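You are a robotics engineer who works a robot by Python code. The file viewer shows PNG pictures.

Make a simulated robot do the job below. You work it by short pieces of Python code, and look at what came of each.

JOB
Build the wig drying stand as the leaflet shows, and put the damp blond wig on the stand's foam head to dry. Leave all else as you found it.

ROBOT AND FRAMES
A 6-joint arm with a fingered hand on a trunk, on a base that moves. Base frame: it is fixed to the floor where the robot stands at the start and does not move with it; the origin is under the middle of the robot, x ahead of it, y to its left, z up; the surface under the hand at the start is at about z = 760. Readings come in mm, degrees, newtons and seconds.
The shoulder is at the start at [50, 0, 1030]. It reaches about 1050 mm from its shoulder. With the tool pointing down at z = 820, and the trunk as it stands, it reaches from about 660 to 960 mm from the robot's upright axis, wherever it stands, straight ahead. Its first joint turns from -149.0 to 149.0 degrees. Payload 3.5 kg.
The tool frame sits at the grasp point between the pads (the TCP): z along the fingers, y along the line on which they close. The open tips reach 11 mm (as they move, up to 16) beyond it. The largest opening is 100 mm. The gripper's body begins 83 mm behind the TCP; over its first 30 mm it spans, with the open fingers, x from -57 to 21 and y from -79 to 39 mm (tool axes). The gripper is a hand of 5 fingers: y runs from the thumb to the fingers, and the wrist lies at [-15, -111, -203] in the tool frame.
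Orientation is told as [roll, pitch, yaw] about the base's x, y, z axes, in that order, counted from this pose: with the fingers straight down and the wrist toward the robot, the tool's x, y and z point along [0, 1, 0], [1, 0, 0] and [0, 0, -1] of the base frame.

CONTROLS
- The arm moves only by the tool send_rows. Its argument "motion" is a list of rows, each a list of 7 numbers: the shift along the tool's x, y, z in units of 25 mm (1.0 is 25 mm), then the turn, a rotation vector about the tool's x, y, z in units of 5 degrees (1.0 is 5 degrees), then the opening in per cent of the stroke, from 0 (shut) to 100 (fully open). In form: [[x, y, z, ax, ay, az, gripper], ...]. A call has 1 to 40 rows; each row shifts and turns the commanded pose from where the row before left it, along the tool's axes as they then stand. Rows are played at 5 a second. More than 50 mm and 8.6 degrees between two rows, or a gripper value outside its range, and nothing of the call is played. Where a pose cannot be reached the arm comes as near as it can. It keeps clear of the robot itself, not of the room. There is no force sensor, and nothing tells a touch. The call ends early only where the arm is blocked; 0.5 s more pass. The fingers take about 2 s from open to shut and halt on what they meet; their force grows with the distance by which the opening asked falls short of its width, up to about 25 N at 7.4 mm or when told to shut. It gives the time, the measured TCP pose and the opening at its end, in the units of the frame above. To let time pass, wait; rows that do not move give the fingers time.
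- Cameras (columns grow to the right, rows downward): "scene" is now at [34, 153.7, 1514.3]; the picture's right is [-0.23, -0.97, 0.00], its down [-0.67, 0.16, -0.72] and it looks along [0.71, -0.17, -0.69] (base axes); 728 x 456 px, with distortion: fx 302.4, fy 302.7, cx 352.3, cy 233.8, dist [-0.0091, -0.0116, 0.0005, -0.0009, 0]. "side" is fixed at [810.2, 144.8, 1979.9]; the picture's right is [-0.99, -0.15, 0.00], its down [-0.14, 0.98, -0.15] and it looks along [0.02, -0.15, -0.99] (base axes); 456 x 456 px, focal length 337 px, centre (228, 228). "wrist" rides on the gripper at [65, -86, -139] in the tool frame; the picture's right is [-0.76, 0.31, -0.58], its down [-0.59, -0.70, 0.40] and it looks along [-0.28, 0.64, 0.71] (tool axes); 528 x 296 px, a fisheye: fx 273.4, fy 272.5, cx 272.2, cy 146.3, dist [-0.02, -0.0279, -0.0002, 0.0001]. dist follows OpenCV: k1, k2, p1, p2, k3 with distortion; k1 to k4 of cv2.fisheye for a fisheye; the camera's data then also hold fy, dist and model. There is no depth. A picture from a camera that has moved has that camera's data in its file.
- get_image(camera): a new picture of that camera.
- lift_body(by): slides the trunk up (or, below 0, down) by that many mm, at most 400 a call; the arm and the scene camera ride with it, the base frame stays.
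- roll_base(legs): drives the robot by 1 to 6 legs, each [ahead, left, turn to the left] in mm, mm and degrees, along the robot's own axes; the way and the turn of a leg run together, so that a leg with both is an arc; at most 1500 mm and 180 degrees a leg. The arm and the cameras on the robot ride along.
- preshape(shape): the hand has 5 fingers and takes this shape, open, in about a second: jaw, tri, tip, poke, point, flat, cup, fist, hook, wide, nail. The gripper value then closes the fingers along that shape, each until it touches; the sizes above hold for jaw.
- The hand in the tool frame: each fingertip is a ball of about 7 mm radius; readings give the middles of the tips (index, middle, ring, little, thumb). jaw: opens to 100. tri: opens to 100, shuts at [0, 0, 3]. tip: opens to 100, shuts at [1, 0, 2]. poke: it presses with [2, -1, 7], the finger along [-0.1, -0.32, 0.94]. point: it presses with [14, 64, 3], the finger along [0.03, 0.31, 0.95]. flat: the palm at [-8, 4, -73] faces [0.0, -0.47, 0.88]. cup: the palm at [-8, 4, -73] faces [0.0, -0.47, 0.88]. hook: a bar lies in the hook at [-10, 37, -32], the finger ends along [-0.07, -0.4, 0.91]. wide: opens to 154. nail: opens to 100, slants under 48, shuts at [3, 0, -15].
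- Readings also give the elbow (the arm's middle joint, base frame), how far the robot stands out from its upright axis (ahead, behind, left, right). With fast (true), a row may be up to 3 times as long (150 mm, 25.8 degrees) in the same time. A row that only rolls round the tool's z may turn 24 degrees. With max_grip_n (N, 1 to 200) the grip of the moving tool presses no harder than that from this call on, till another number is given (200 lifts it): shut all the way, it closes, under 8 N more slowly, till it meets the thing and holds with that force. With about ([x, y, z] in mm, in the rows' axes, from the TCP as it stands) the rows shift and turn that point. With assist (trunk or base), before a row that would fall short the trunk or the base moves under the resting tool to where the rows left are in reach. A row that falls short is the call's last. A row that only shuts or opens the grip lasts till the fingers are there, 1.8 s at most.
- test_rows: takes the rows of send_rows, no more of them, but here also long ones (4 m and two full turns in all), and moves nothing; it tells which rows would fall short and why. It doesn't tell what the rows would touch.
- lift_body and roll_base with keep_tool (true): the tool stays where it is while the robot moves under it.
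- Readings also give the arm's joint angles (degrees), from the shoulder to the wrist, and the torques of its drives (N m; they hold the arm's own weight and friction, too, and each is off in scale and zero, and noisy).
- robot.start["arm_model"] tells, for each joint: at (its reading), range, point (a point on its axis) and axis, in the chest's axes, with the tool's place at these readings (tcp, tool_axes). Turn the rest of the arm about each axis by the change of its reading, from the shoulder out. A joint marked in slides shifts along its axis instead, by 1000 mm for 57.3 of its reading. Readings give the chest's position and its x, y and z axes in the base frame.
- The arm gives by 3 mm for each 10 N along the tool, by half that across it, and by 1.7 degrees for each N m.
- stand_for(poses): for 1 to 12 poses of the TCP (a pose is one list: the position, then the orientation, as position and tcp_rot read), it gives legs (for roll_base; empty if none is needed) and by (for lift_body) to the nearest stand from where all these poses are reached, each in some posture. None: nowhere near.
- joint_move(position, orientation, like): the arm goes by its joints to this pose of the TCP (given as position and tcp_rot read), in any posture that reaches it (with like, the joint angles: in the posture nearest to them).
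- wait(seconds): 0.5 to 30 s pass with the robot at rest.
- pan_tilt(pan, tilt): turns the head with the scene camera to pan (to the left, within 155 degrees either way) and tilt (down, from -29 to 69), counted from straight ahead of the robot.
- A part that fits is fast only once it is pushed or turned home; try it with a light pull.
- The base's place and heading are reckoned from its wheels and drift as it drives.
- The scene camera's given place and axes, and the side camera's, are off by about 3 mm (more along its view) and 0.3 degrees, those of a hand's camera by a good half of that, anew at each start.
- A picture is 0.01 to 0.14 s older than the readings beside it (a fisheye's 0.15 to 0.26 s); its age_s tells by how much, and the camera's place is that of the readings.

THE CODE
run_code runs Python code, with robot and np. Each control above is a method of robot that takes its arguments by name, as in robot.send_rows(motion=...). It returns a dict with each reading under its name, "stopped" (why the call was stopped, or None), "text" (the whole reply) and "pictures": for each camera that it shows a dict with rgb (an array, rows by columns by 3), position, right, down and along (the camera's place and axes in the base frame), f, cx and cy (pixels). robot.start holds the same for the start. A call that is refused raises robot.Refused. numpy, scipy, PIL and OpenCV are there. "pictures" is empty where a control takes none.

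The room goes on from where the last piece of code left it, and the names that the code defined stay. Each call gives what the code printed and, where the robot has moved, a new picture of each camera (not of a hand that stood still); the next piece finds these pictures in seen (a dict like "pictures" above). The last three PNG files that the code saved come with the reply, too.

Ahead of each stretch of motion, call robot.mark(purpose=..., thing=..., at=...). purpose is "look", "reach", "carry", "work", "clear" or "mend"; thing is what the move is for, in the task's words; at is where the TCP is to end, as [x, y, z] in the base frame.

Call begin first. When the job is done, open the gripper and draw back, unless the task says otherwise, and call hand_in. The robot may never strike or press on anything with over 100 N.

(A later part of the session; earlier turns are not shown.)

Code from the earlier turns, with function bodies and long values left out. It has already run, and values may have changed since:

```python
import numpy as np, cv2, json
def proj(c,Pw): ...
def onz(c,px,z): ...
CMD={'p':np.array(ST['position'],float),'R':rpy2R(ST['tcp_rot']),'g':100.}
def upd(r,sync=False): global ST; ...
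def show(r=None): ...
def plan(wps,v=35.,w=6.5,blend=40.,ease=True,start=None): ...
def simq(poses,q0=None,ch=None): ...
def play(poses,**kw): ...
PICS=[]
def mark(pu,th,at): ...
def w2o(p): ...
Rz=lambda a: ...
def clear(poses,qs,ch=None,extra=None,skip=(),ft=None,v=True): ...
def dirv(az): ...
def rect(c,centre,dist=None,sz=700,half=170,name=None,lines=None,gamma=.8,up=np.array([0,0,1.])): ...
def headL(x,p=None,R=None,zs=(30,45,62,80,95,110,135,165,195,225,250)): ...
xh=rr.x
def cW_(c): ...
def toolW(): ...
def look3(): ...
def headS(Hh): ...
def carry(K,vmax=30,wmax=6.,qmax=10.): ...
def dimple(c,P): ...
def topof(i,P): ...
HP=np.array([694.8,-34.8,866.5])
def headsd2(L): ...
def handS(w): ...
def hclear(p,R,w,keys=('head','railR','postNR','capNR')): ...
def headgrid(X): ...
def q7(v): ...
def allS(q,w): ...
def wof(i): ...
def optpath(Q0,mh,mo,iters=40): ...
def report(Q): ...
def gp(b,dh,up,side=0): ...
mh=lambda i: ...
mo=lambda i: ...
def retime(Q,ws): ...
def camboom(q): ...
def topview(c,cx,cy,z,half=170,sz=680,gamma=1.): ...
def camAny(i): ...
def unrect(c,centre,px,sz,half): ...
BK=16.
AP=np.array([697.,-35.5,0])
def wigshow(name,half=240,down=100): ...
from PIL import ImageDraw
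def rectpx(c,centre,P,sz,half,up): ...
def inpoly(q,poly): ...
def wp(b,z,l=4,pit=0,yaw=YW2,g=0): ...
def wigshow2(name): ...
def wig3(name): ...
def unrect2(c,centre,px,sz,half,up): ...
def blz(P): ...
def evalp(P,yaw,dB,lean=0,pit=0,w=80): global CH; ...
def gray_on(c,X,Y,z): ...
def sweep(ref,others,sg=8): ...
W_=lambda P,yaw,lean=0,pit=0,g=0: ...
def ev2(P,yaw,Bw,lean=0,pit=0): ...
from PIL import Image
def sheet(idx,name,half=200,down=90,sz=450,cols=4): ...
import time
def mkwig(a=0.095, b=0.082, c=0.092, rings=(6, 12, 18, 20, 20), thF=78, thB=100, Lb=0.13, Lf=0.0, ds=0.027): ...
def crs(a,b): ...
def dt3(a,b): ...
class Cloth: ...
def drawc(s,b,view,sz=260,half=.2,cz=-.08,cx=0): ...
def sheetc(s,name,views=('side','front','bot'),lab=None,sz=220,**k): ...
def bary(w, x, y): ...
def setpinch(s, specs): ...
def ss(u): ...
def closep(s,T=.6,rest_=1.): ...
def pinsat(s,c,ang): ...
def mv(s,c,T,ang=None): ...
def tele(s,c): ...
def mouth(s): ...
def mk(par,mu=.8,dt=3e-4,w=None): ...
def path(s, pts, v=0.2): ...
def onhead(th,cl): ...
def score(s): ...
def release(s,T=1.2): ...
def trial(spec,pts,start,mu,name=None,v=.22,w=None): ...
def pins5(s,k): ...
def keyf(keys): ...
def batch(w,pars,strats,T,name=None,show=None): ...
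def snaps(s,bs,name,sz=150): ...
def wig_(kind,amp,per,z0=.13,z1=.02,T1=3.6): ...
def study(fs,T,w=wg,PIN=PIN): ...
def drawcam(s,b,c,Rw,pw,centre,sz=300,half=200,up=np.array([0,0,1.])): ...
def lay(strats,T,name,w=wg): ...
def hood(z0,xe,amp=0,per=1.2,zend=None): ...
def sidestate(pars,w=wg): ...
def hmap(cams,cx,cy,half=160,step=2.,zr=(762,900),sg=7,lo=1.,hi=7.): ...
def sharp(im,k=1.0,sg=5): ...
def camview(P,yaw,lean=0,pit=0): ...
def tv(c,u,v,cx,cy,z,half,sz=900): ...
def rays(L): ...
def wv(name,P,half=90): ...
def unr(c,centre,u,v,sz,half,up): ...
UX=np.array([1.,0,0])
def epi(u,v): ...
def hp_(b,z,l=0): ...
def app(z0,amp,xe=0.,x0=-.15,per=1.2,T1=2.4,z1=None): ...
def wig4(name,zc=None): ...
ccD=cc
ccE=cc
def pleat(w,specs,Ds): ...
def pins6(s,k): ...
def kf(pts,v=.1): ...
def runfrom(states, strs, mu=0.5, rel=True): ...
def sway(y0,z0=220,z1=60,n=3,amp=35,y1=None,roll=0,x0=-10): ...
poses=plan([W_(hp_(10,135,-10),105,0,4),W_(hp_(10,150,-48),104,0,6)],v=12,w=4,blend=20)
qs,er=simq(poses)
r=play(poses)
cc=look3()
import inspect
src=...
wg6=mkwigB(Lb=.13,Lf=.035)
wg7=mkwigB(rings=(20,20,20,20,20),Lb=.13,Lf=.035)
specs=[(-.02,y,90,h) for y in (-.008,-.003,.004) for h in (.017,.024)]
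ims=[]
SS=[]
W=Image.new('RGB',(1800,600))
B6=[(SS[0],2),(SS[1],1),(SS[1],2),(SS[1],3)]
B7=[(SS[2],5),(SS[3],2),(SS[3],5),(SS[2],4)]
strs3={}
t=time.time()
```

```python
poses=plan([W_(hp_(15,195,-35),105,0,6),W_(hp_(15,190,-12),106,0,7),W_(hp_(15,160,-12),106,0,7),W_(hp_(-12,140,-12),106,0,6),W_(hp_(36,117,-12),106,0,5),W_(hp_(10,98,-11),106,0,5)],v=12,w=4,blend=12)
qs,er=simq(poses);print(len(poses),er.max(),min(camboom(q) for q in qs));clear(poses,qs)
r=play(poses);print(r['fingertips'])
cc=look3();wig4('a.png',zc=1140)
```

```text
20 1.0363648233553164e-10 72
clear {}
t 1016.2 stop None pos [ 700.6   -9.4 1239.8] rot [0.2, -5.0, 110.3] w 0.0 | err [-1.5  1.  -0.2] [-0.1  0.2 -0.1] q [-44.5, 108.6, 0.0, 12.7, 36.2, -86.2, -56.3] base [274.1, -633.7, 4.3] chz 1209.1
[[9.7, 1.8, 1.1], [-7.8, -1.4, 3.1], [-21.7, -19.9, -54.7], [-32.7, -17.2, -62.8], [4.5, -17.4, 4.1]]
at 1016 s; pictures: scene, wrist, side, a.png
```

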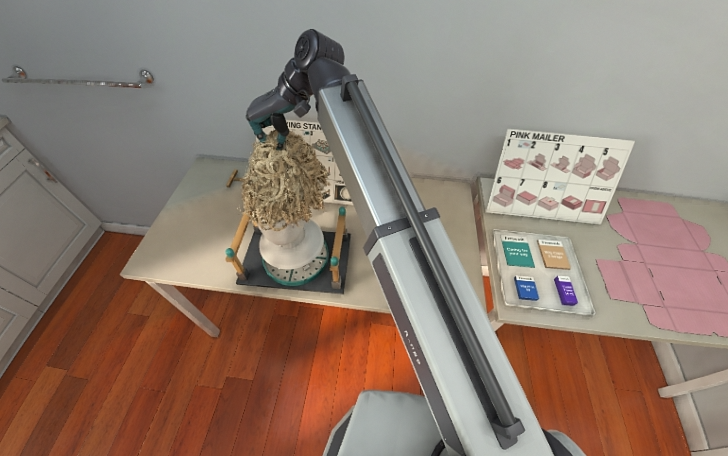

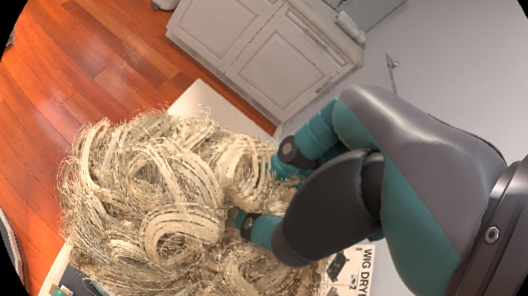

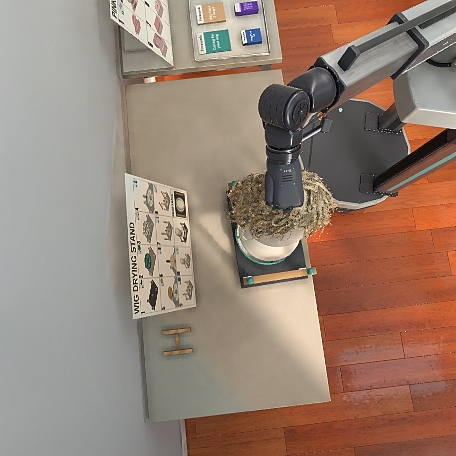

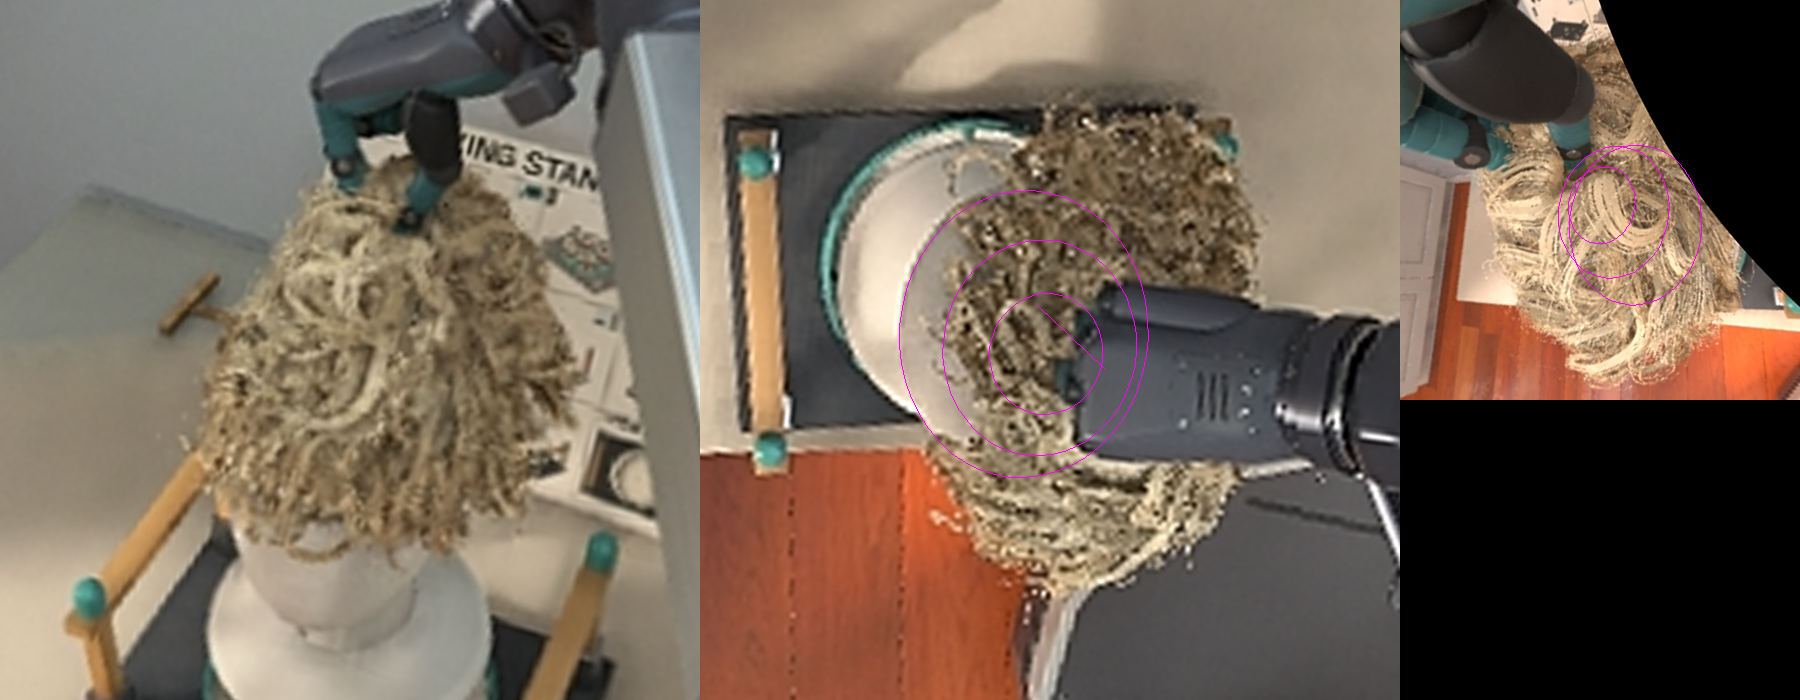

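```python
ccG=cc
W=Image.new('RGB',(1800,600));Lh2=headL(xh,HP,Rz(196),zs=(195,250))[:2]
for j,c_ in enumerate((ccD,ccE,ccG)):W.paste(sharp(rect(c_[1],hp_(10,0,35),sz=600,half=130,gamma=1.,up=dirv(16)),.5),(600*j,0))
W.save('a.png')
```

```text
at 1016 s; pictures: a.png
```

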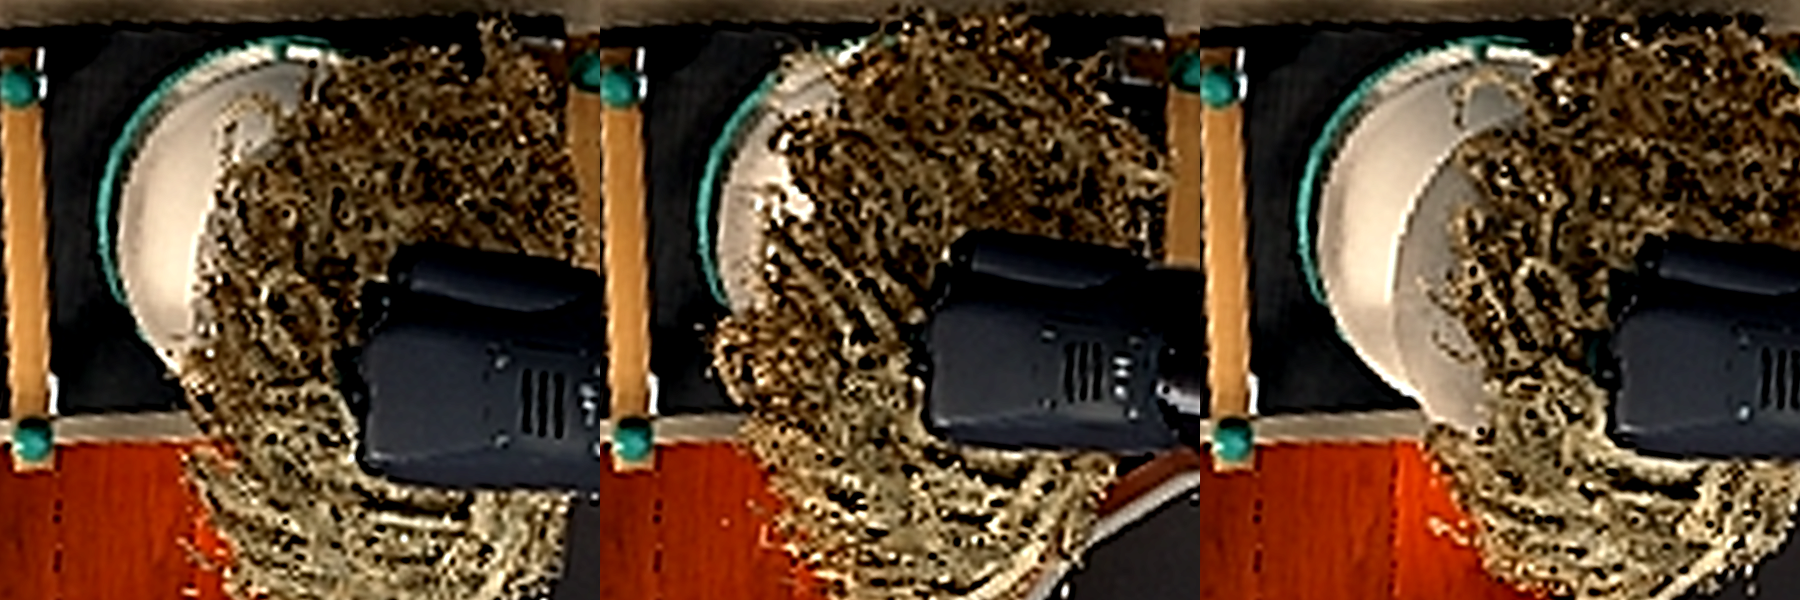

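```python
poses=plan([W_(hp_(8,102,15),106,0,7),W_(hp_(8,88,34),106,0,8)],v=10,w=4,blend=12)
qs,er=simq(poses);print(len(poses),er.max(),min(camboom(q) for q in qs));clear(poses,qs)
r=play(poses);print(r['fingertips'])
cc=look3();wig4('a.png',zc=1140)
```

```text
7 9.536878958098786e-11 78
clear {}
t 1018.4 stop None pos [ 684.    30.9 1232.7] rot [0.1, -8.0, 110.4] w 0.0 | err [-0.5 -0.2  2.7] [-0.   0.1 -0. ] q [-47.1, 107.1, 0.0, 13.3, 37.8, -81.9, -55.7] base [274.1, -633.7, 4.3] chz 1209.1
[[9.7, 1.8, 1.1], [-7.8, -1.4, 3.1], [-21.7, -19.9, -54.7], [-32.7, -17.2, -62.8], [4.5, -17.4, 4.1]]
at 1018 s; pictures: scene, wrist, side, a.png
```

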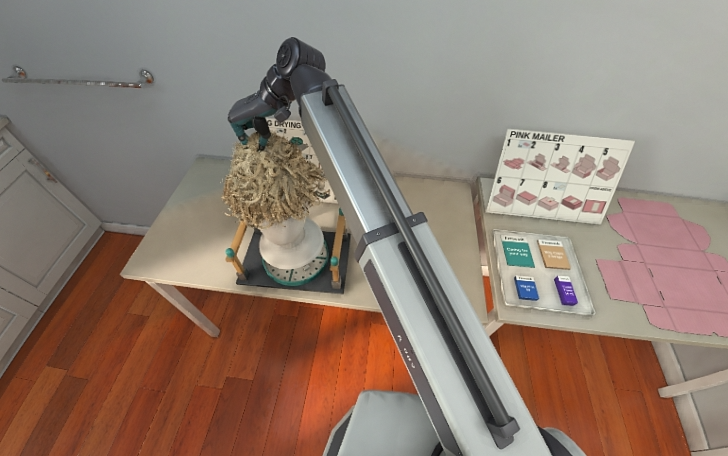

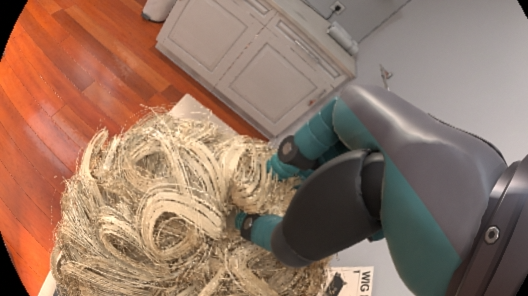

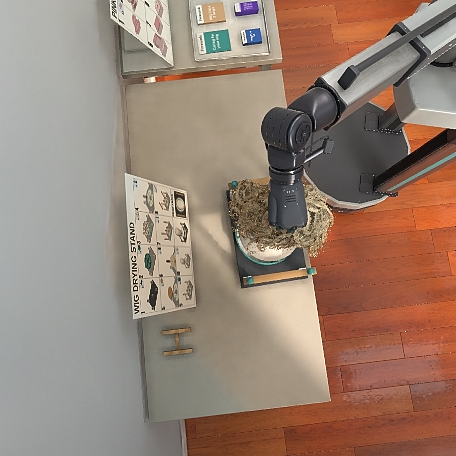

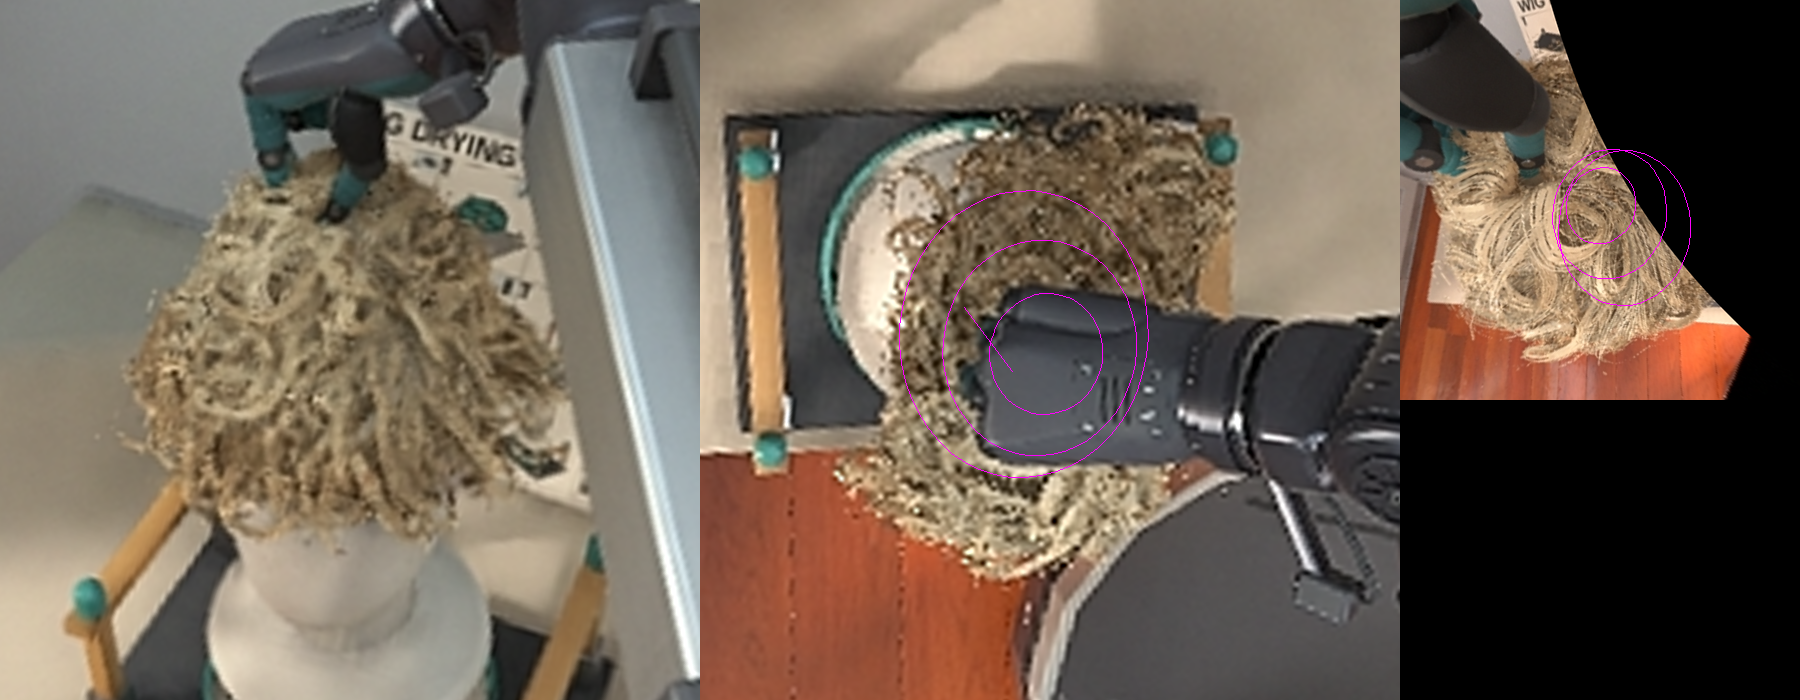

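```python
ccH=cc
poses=plan([W_(hp_(8,62,32),106,0,6),W_(hp_(8,38,16),106,0,4)],v=9,w=4,blend=12)
qs,er=simq(poses);print(len(poses),er.max(),min(camboom(q) for q in qs));clear(poses,qs)
r=play(poses);print(r['fingertips'])
cc=look3();wig4('a.png',zc=1110)
```

```text
8 1.4141910184560973e-12 82
clear {'head': (27, 7, 11)}
t 1020.9 stop None pos [ 690.8   14.9 1179.9] rot [-0.1, -4.4, 110.4] w 0.0 | err [ 0.   0.7 -0.1] [ 0.4  0.  -0. ] q [-46.7, 103.9, 0.0, 12.5, 35.1, -81.3, -57.5] base [274.1, -633.7, 4.3] chz 1209.1
[[9.7, 1.8, 1.1], [-7.8, -1.4, 3.1], [-21.7, -19.9, -54.7], [-32.7, -17.2, -62.8], [4.5, -17.4, 4.1]]
at 1021 s; pictures: scene, wrist, side, a.png
```

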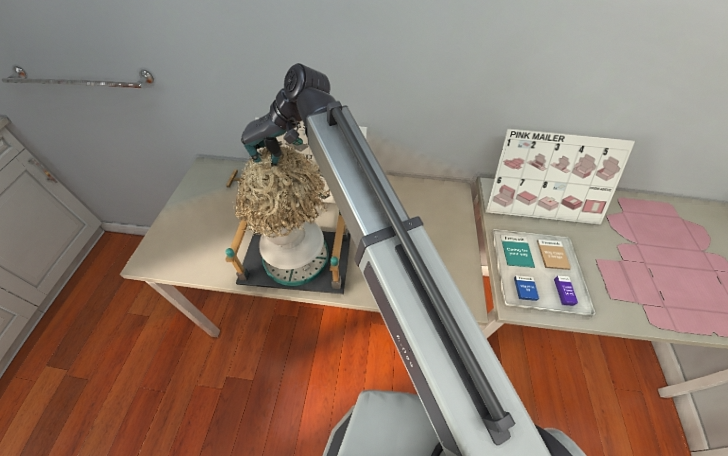

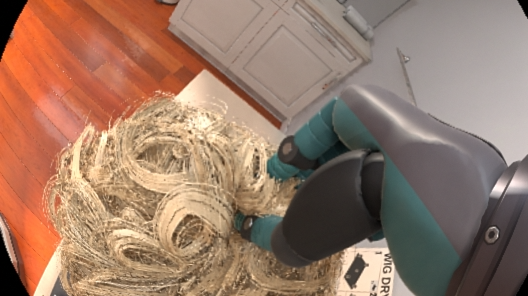

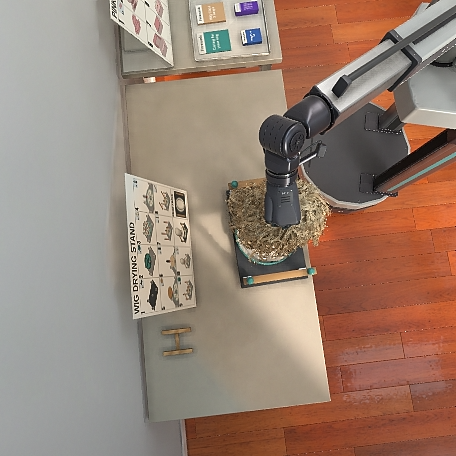

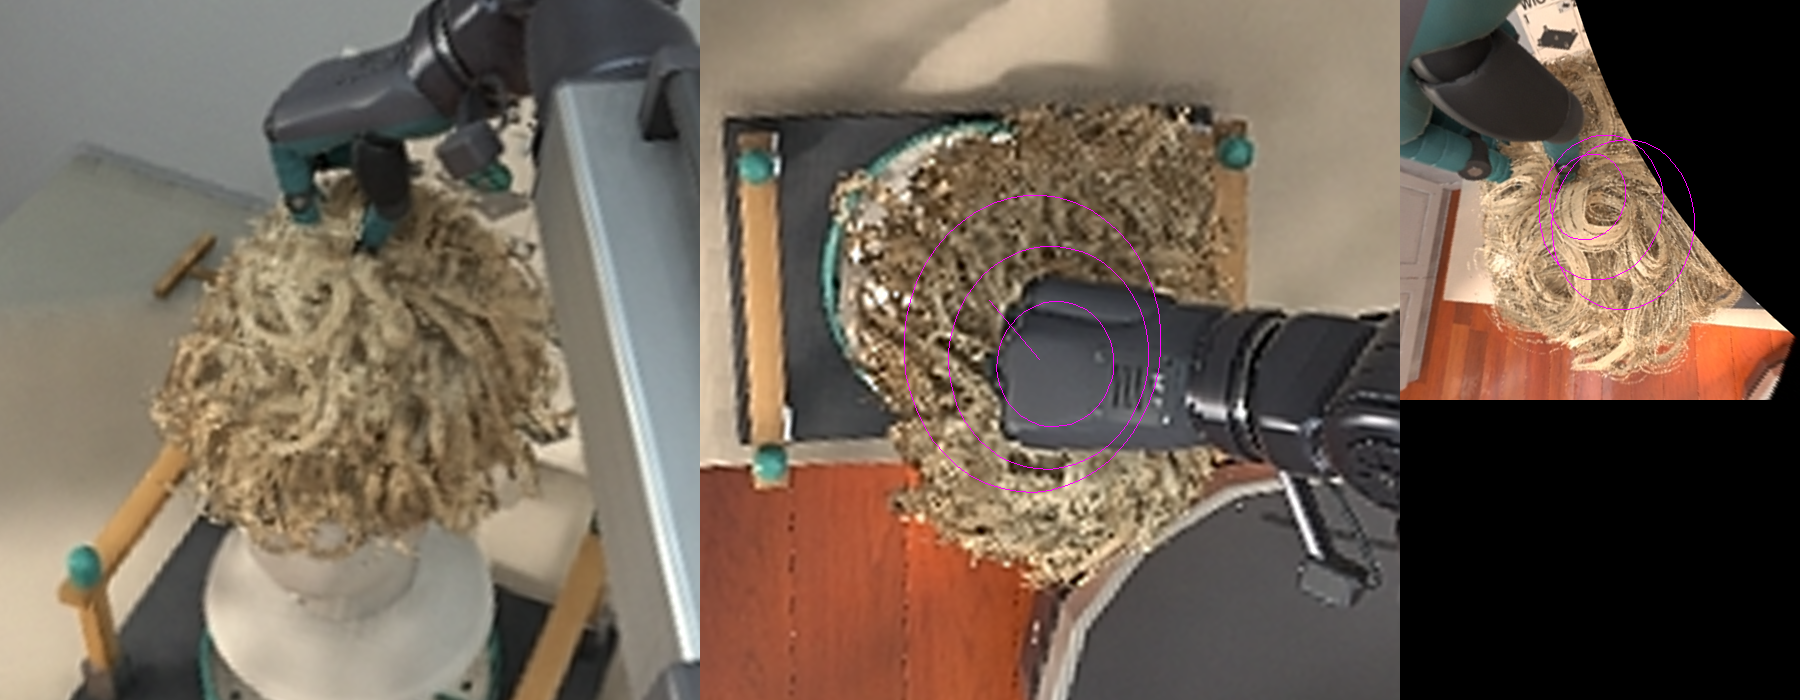

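```python
ccI=cc
poses=plan([W_(hp_(14,15,5),106,0,1)],v=7,w=3)
qs,er=simq(poses);print(len(poses),er.max(),min(camboom(q) for q in qs));clear(poses,qs)
r=play(poses);print(r['fingertips'],r['joint torques'])
cc=look3();wig4('a.png',zc=1100)
```

```text
6 1.512929857346933e-12 81
clear {'head': (6, 5, 11)}
t 1024.4 stop None pos [ 697.7    7.5 1159.9] rot [-0.1, -1.2, 110.4] w 0.0 | err [-2.6  1.5  2.9] [ 0.2 -0.  -0. ] q [-46.5, 102.6, 0.0, 12.6, 32.5, -81.9, -58.0] base [274.1, -633.7, 4.3] chz 1209.2
[[9.8, 1.2, 0.5], [-7.6, -1.8, 3.4], [-21.7, -19.9, -54.7], [-32.7, -17.2, -62.8], [4.5, -17.4, 4.1]] [1.28, 15.84, -0.9, 3.52, 0.2, 0.07, -0.1]
at 1024 s; pictures: scene, wrist, side, a.png
```

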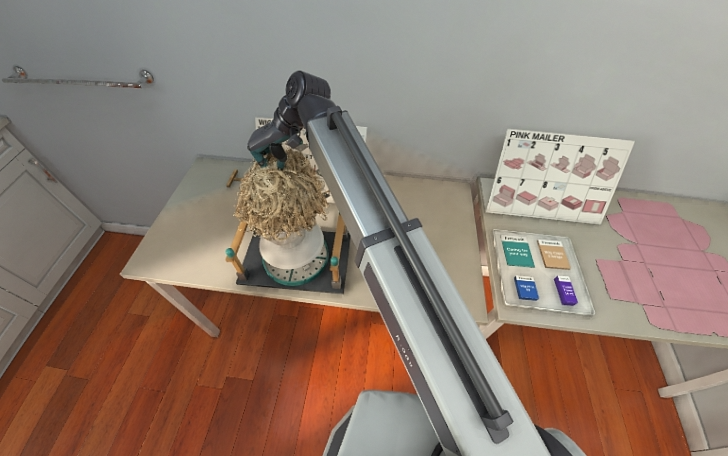

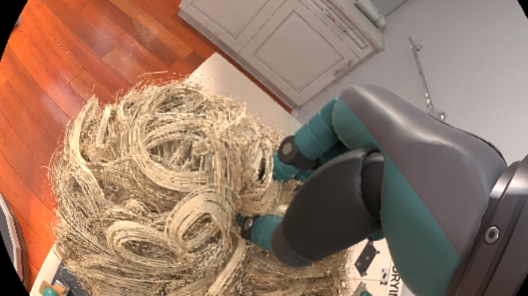

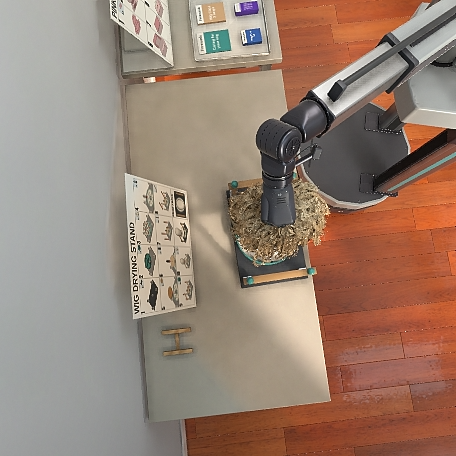

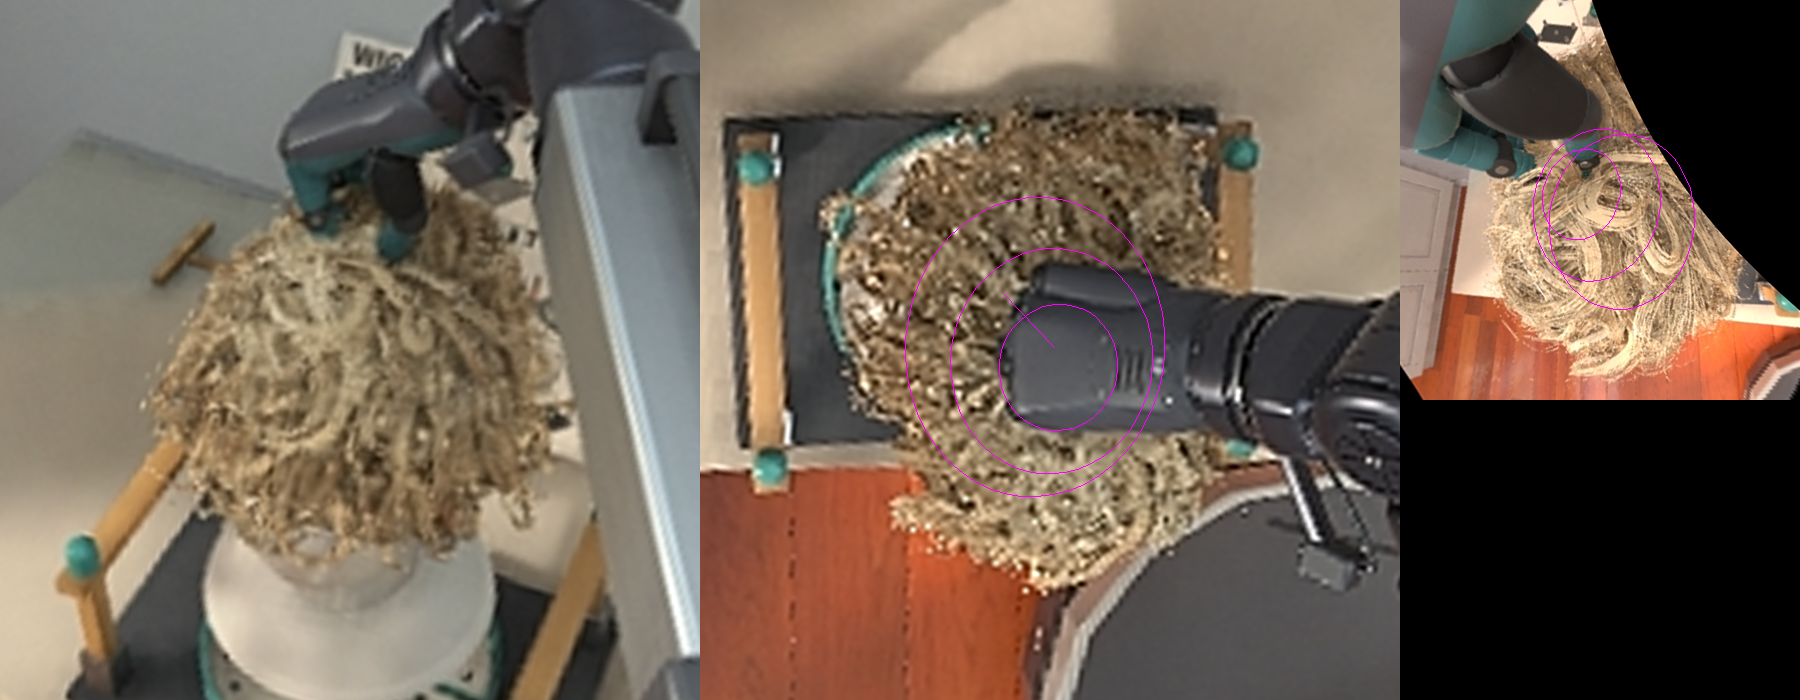

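```python
ccJ=cc
mark('clear','wig',w2o(hp_(14,120,-40)))
poses=[(CMD['p'],CMD['R'],g) for g in (8,14,20,26,32,38,44)]
r=play(poses);r=robot.wait(seconds=1.0);upd(r);show(r);print(r['fingertips'])
cc=look3();wig4('a.png',zc=1100)
```

```text
t 1027.4 stop None pos [ 698.6    6.3 1158.4] rot [0.0, -1.2, 110.4] w 43.7 | err [-1.7  0.3  1.4] [ 0.2  0.1 -0. ] q [-46.5, 102.5, 0.0, 12.6, 32.6, -81.9, -58.1] base [274.1, -633.7, 4.3] chz 1209.1
t 1028.4 stop None pos [ 698.6    6.3 1158.4] rot [0.0, -1.2, 110.4] w 44.1 | err [-1.7  0.3  1.4] [ 0.2  0.1 -0. ] q [-46.5, 102.5, 0.0, 12.6, 32.6, -81.9, -58.1] base [274.1, -633.7, 4.3] chz 1209.1
[[9.0, 28.5, 4.3], [-9.2, 28.8, 3.8], [-23.5, -16.1, -41.0], [-32.9, -15.9, -49.5], [-1.4, -30.1, 2.1]]
at 1028 s; pictures: scene, wrist, side, a.png
```

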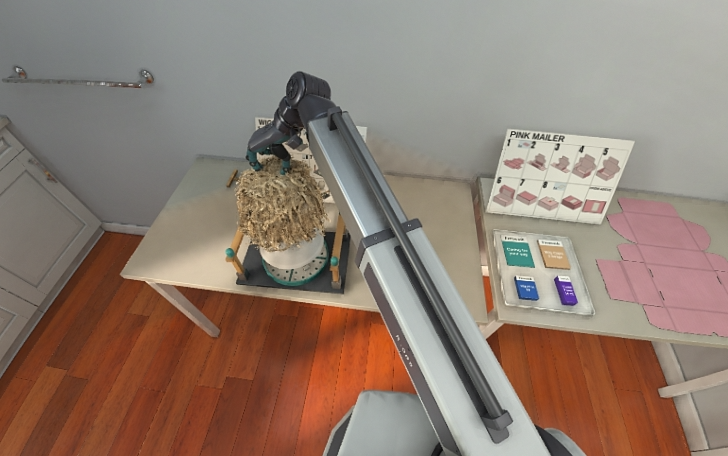

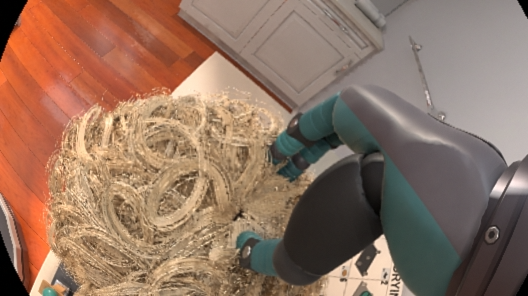

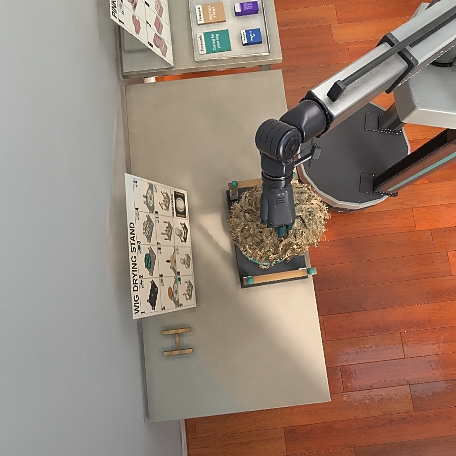

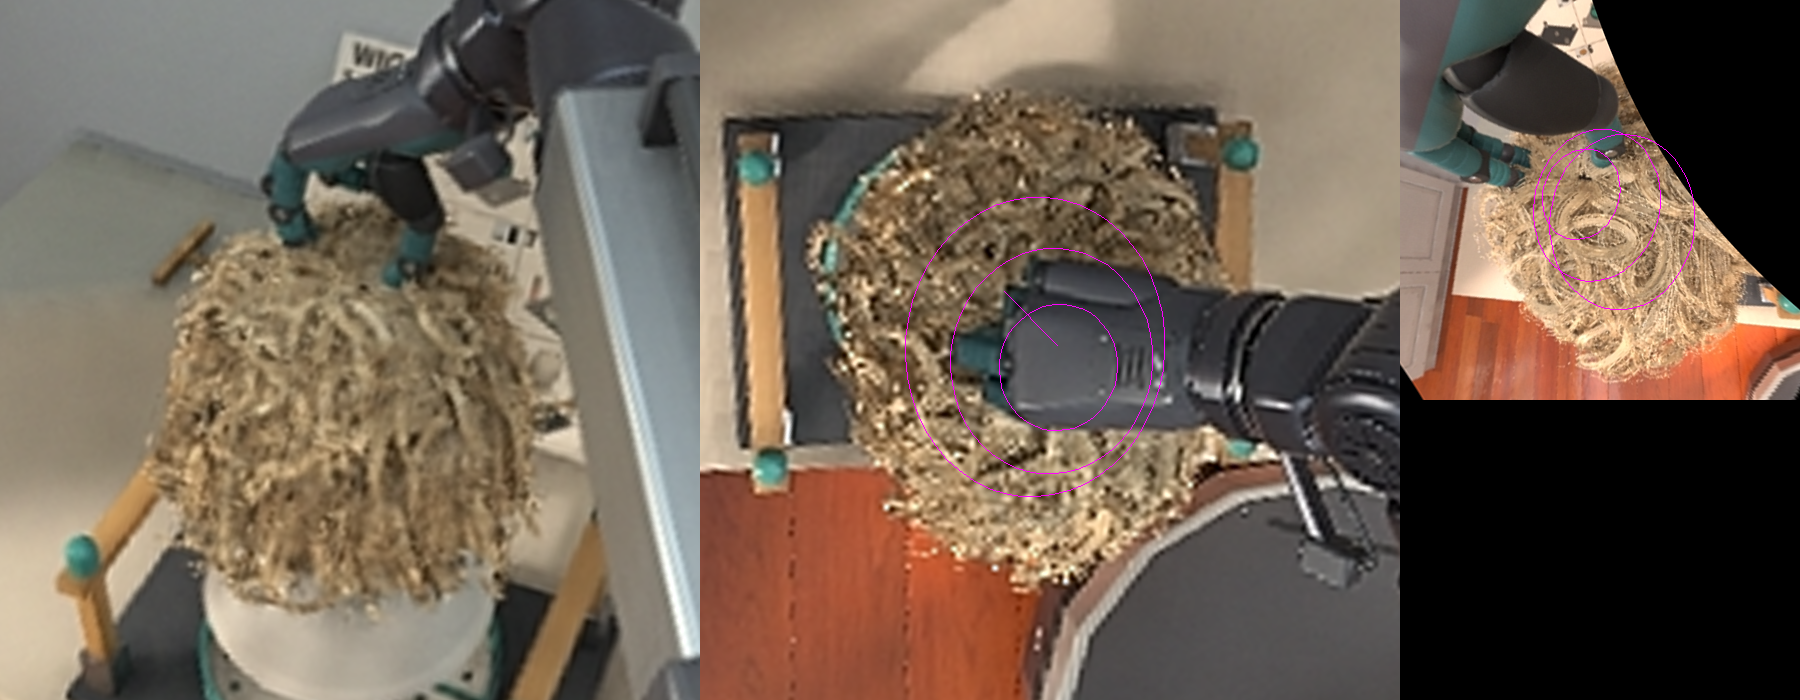

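```python
ccK=cc
mark('clear','wig',w2o(hp_(40,90,-230)))
poses=plan([W_(hp_(14,75,0),105,0,3,g=55),W_(hp_(40,90,-230),88,0,10,g=100)],v=24,w=5,blend=35)
qs,er=simq(poses);print(len(poses),er.max(),min(camboom(q) for q in qs));clear(poses,qs)
r=play(poses)
cc=look3();wig4('a.png',zc=1070)
Image.fromarray(cc[2]['rgb']).resize((1320,740),Image.BICUBIC).save('c.png')
```

```text
14 8.693386871816644e-12 78
clear {'head': (19, 0, 11)}
t 1032.1 stop None pos [ 807.4 -201.3 1232.2] rot [0.4, -10.0, 92.4] w 99.8 | err [0.8 3.9 0.2] [-0.   0.4  0. ] q [-24.6, 109.4, 0.0, 7.6, 41.2, -85.3, -57.5] base [274.1, -633.7, 4.3] chz 1209.3
at 1032 s; pictures: scene, wrist, side, a.png, c.png
```

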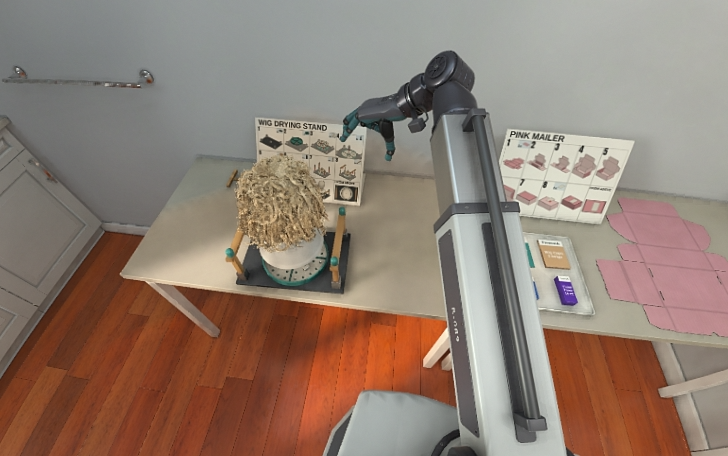

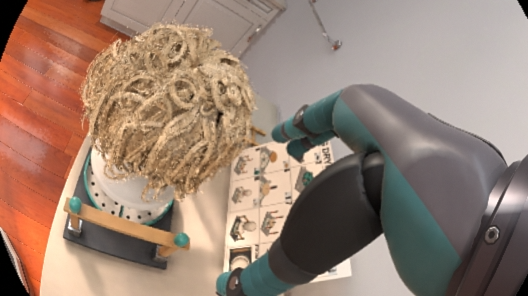

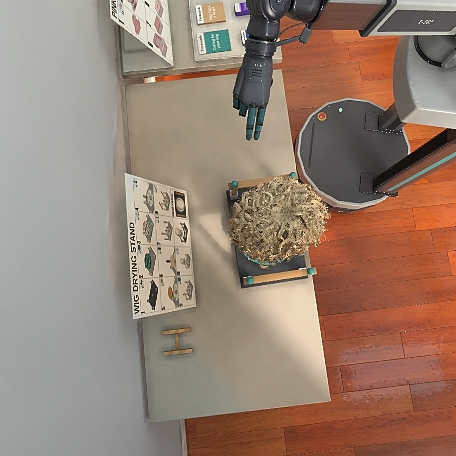

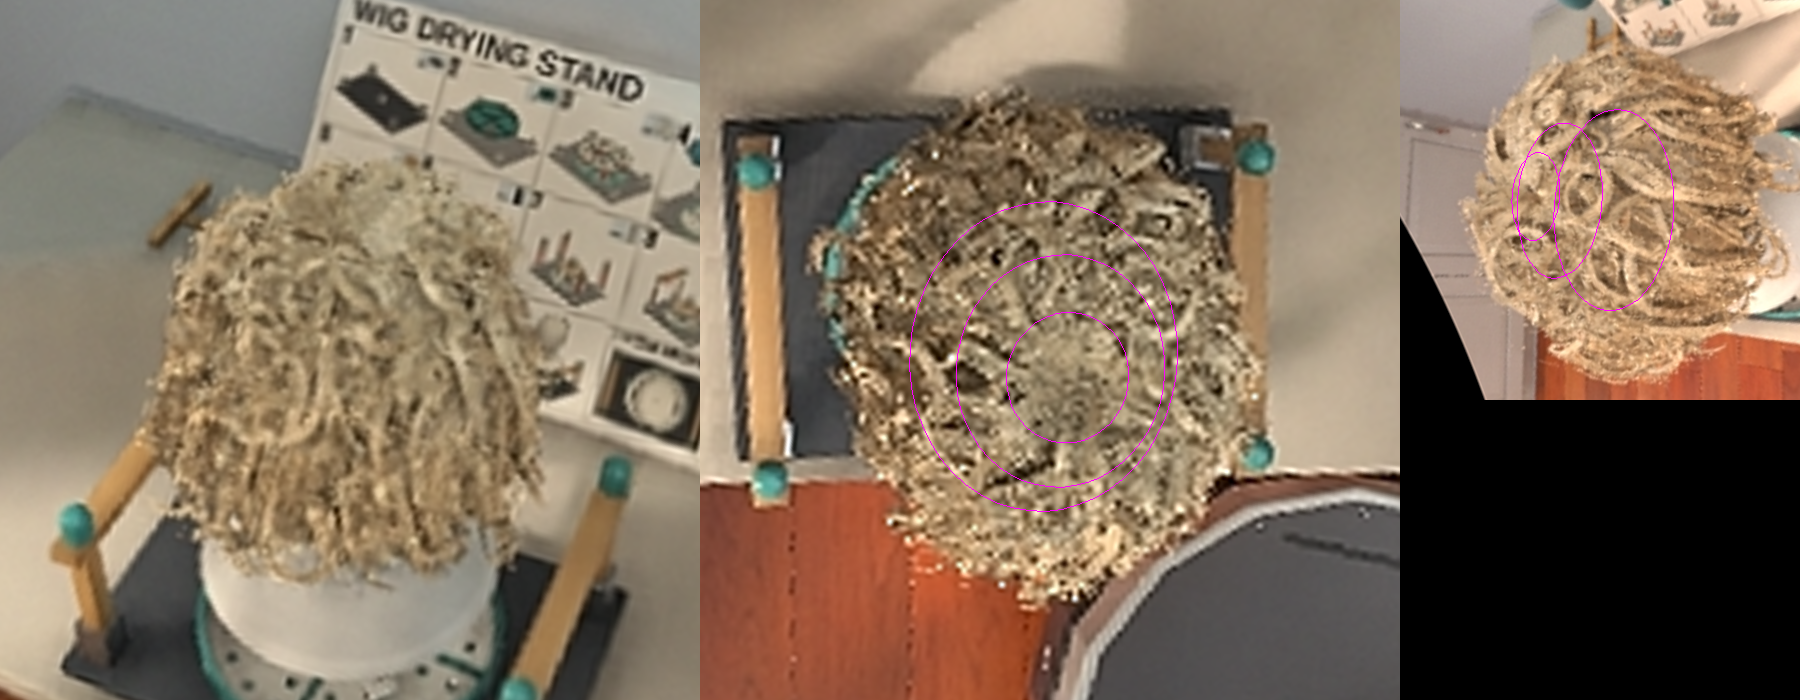

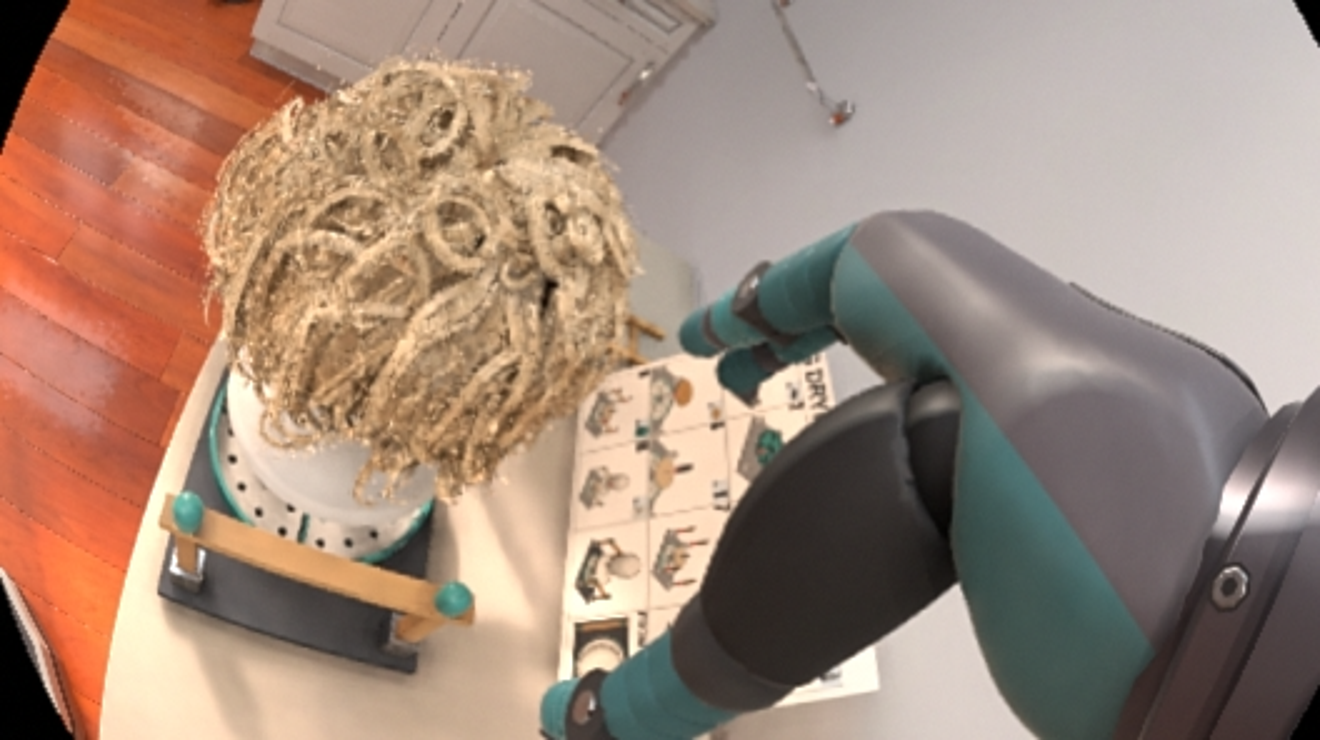

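```python
ccL=cc
def unwrap(c,rad=22,sz=(1440,330)):
    az=np.radians(np.linspace(0,360,sz[0]));z=np.linspace(1180,850,sz[1]);A,Z=np.meshgrid(az,z)
    k=np.sqrt(np.clip(1-(np.clip(Z-1060,0,None)/(84+rad))**2,0,1));rx=np.where(np.cos(A)>0,84,93)+rad;ry=75+rad
    P=AP+dirv(BK)*(rx*k*np.cos(A))[...,None]+dirv(BK+90)*(ry*k*np.sin(A))[...,None]+np.array([0,0,1.])*Z[...,None]
    q=proj(c,P.reshape(-1,3)).reshape(*A.shape,2).astype(np.float32);im=cv2.remap(c['rgb'],q[...,0],q[...,1],cv2.INTER_CUBIC)
    N=(P-np.r_[AP[:2],0]);N[...,2]=np.clip(Z-1060,0,None);vis=((c['position']-P)*N).sum(-1)>0;im=(im*np.where(vis,1,.35)[...,None]).astype(np.uint8)
    im=Image.fromarray(im);d=ImageDraw.Draw(im)
    for zz in range(900,1160,50):d.line([0,1180-zz,1440,1180-zz],fill=(0,200,255));d.text((2,1180-zz),str(zz),fill=(255,255,0))
    for a,t in ((0,'back'),(90,'left'),(180,'face'),(270,'right')):d.text((a*4+2,2),t,fill=(255,255,0));d.line([a*4,0,a*4,330],fill=(255,0,255))
    return im
W=Image.new('RGB',(1440,990))
for k in range(3):W.paste(unwrap(cc[k]),(0,330*k))
W.save('a.png')
```

```text
at 1032 s; pictures: a.png
```

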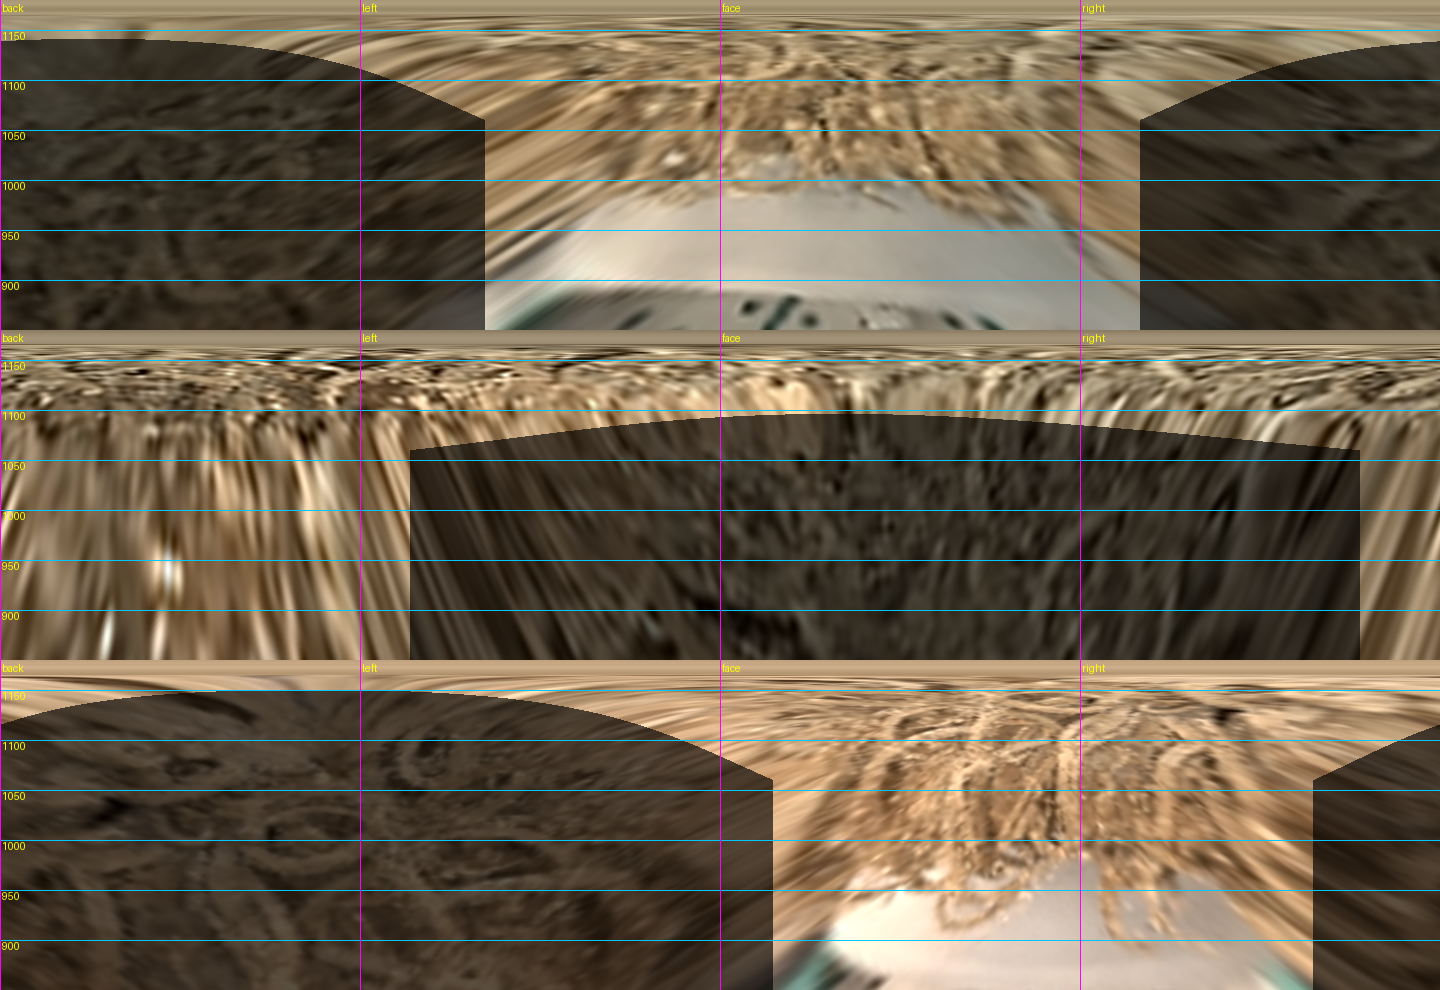

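```python
def domeview(c,pole,R=100,hd=0,arc=120,sz=600):
    xs=np.linspace(arc,-arc,sz);Y,X=np.meshgrid(xs,xs);r=np.hypot(X,Y)+1e-6;th=r/R
    P=np.array(pole,float)+(R*np.sin(th)/r*X)[...,None]*dirv(hd)+(R*np.sin(th)/r*Y)[...,None]*dirv(hd+90)+np.array([0,0,1.])*(R*np.cos(th)-R)[...,None]
    q=proj(c,P.reshape(-1,3)).reshape(sz,sz,2).astype(np.float32);im=Image.fromarray(cv2.remap(c['rgb'],q[...,0],q[...,1],cv2.INTER_CUBIC));return sharp(im,.6)
c0=PICS[377];cen0=np.array([910.4,-264.5,840.]);w0=unr(c0,cen0,385,550,900,115,UX);o=c0['position'];w0=o+(w0-o)*(857-o[2])/(w0[2]-o[2]);print(w0)
wk=onz(ccK[2],(240,214),1150);print('whorl now',np.round(wk,1),'apex',AP[:2])
W=Image.new('RGB',(1800,600));W.paste(domeview(c0,w0+[0,0,5]),(0,0));W.paste(domeview(ccK[2],np.array(wk)+[0,0,5],hd=16),(600,0));W.paste(domeview(ccL[2],np.array(wk)+[0,0,5],hd=16),(1200,0));W.save('a.png')
W=Image.new('RGB',(1800,600));W.paste(topview(cW_(PICS[376]),930,-290,800,half=220,sz=600),(0,0));W.paste(domeview(ccL[1],np.array(wk)+[0,0,5],hd=16),(600,0));W.paste(domeview(ccL[0],np.array(wk)+[0,0,5],hd=16),(1200,0));W.save('c.png')
```

```text
[ 875.6 -248.   857. ]
whorl now [ 702.6  -43.2 1150. ] apex [697.  -35.5]
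at 1032 s; pictures: a.png, c.png
```

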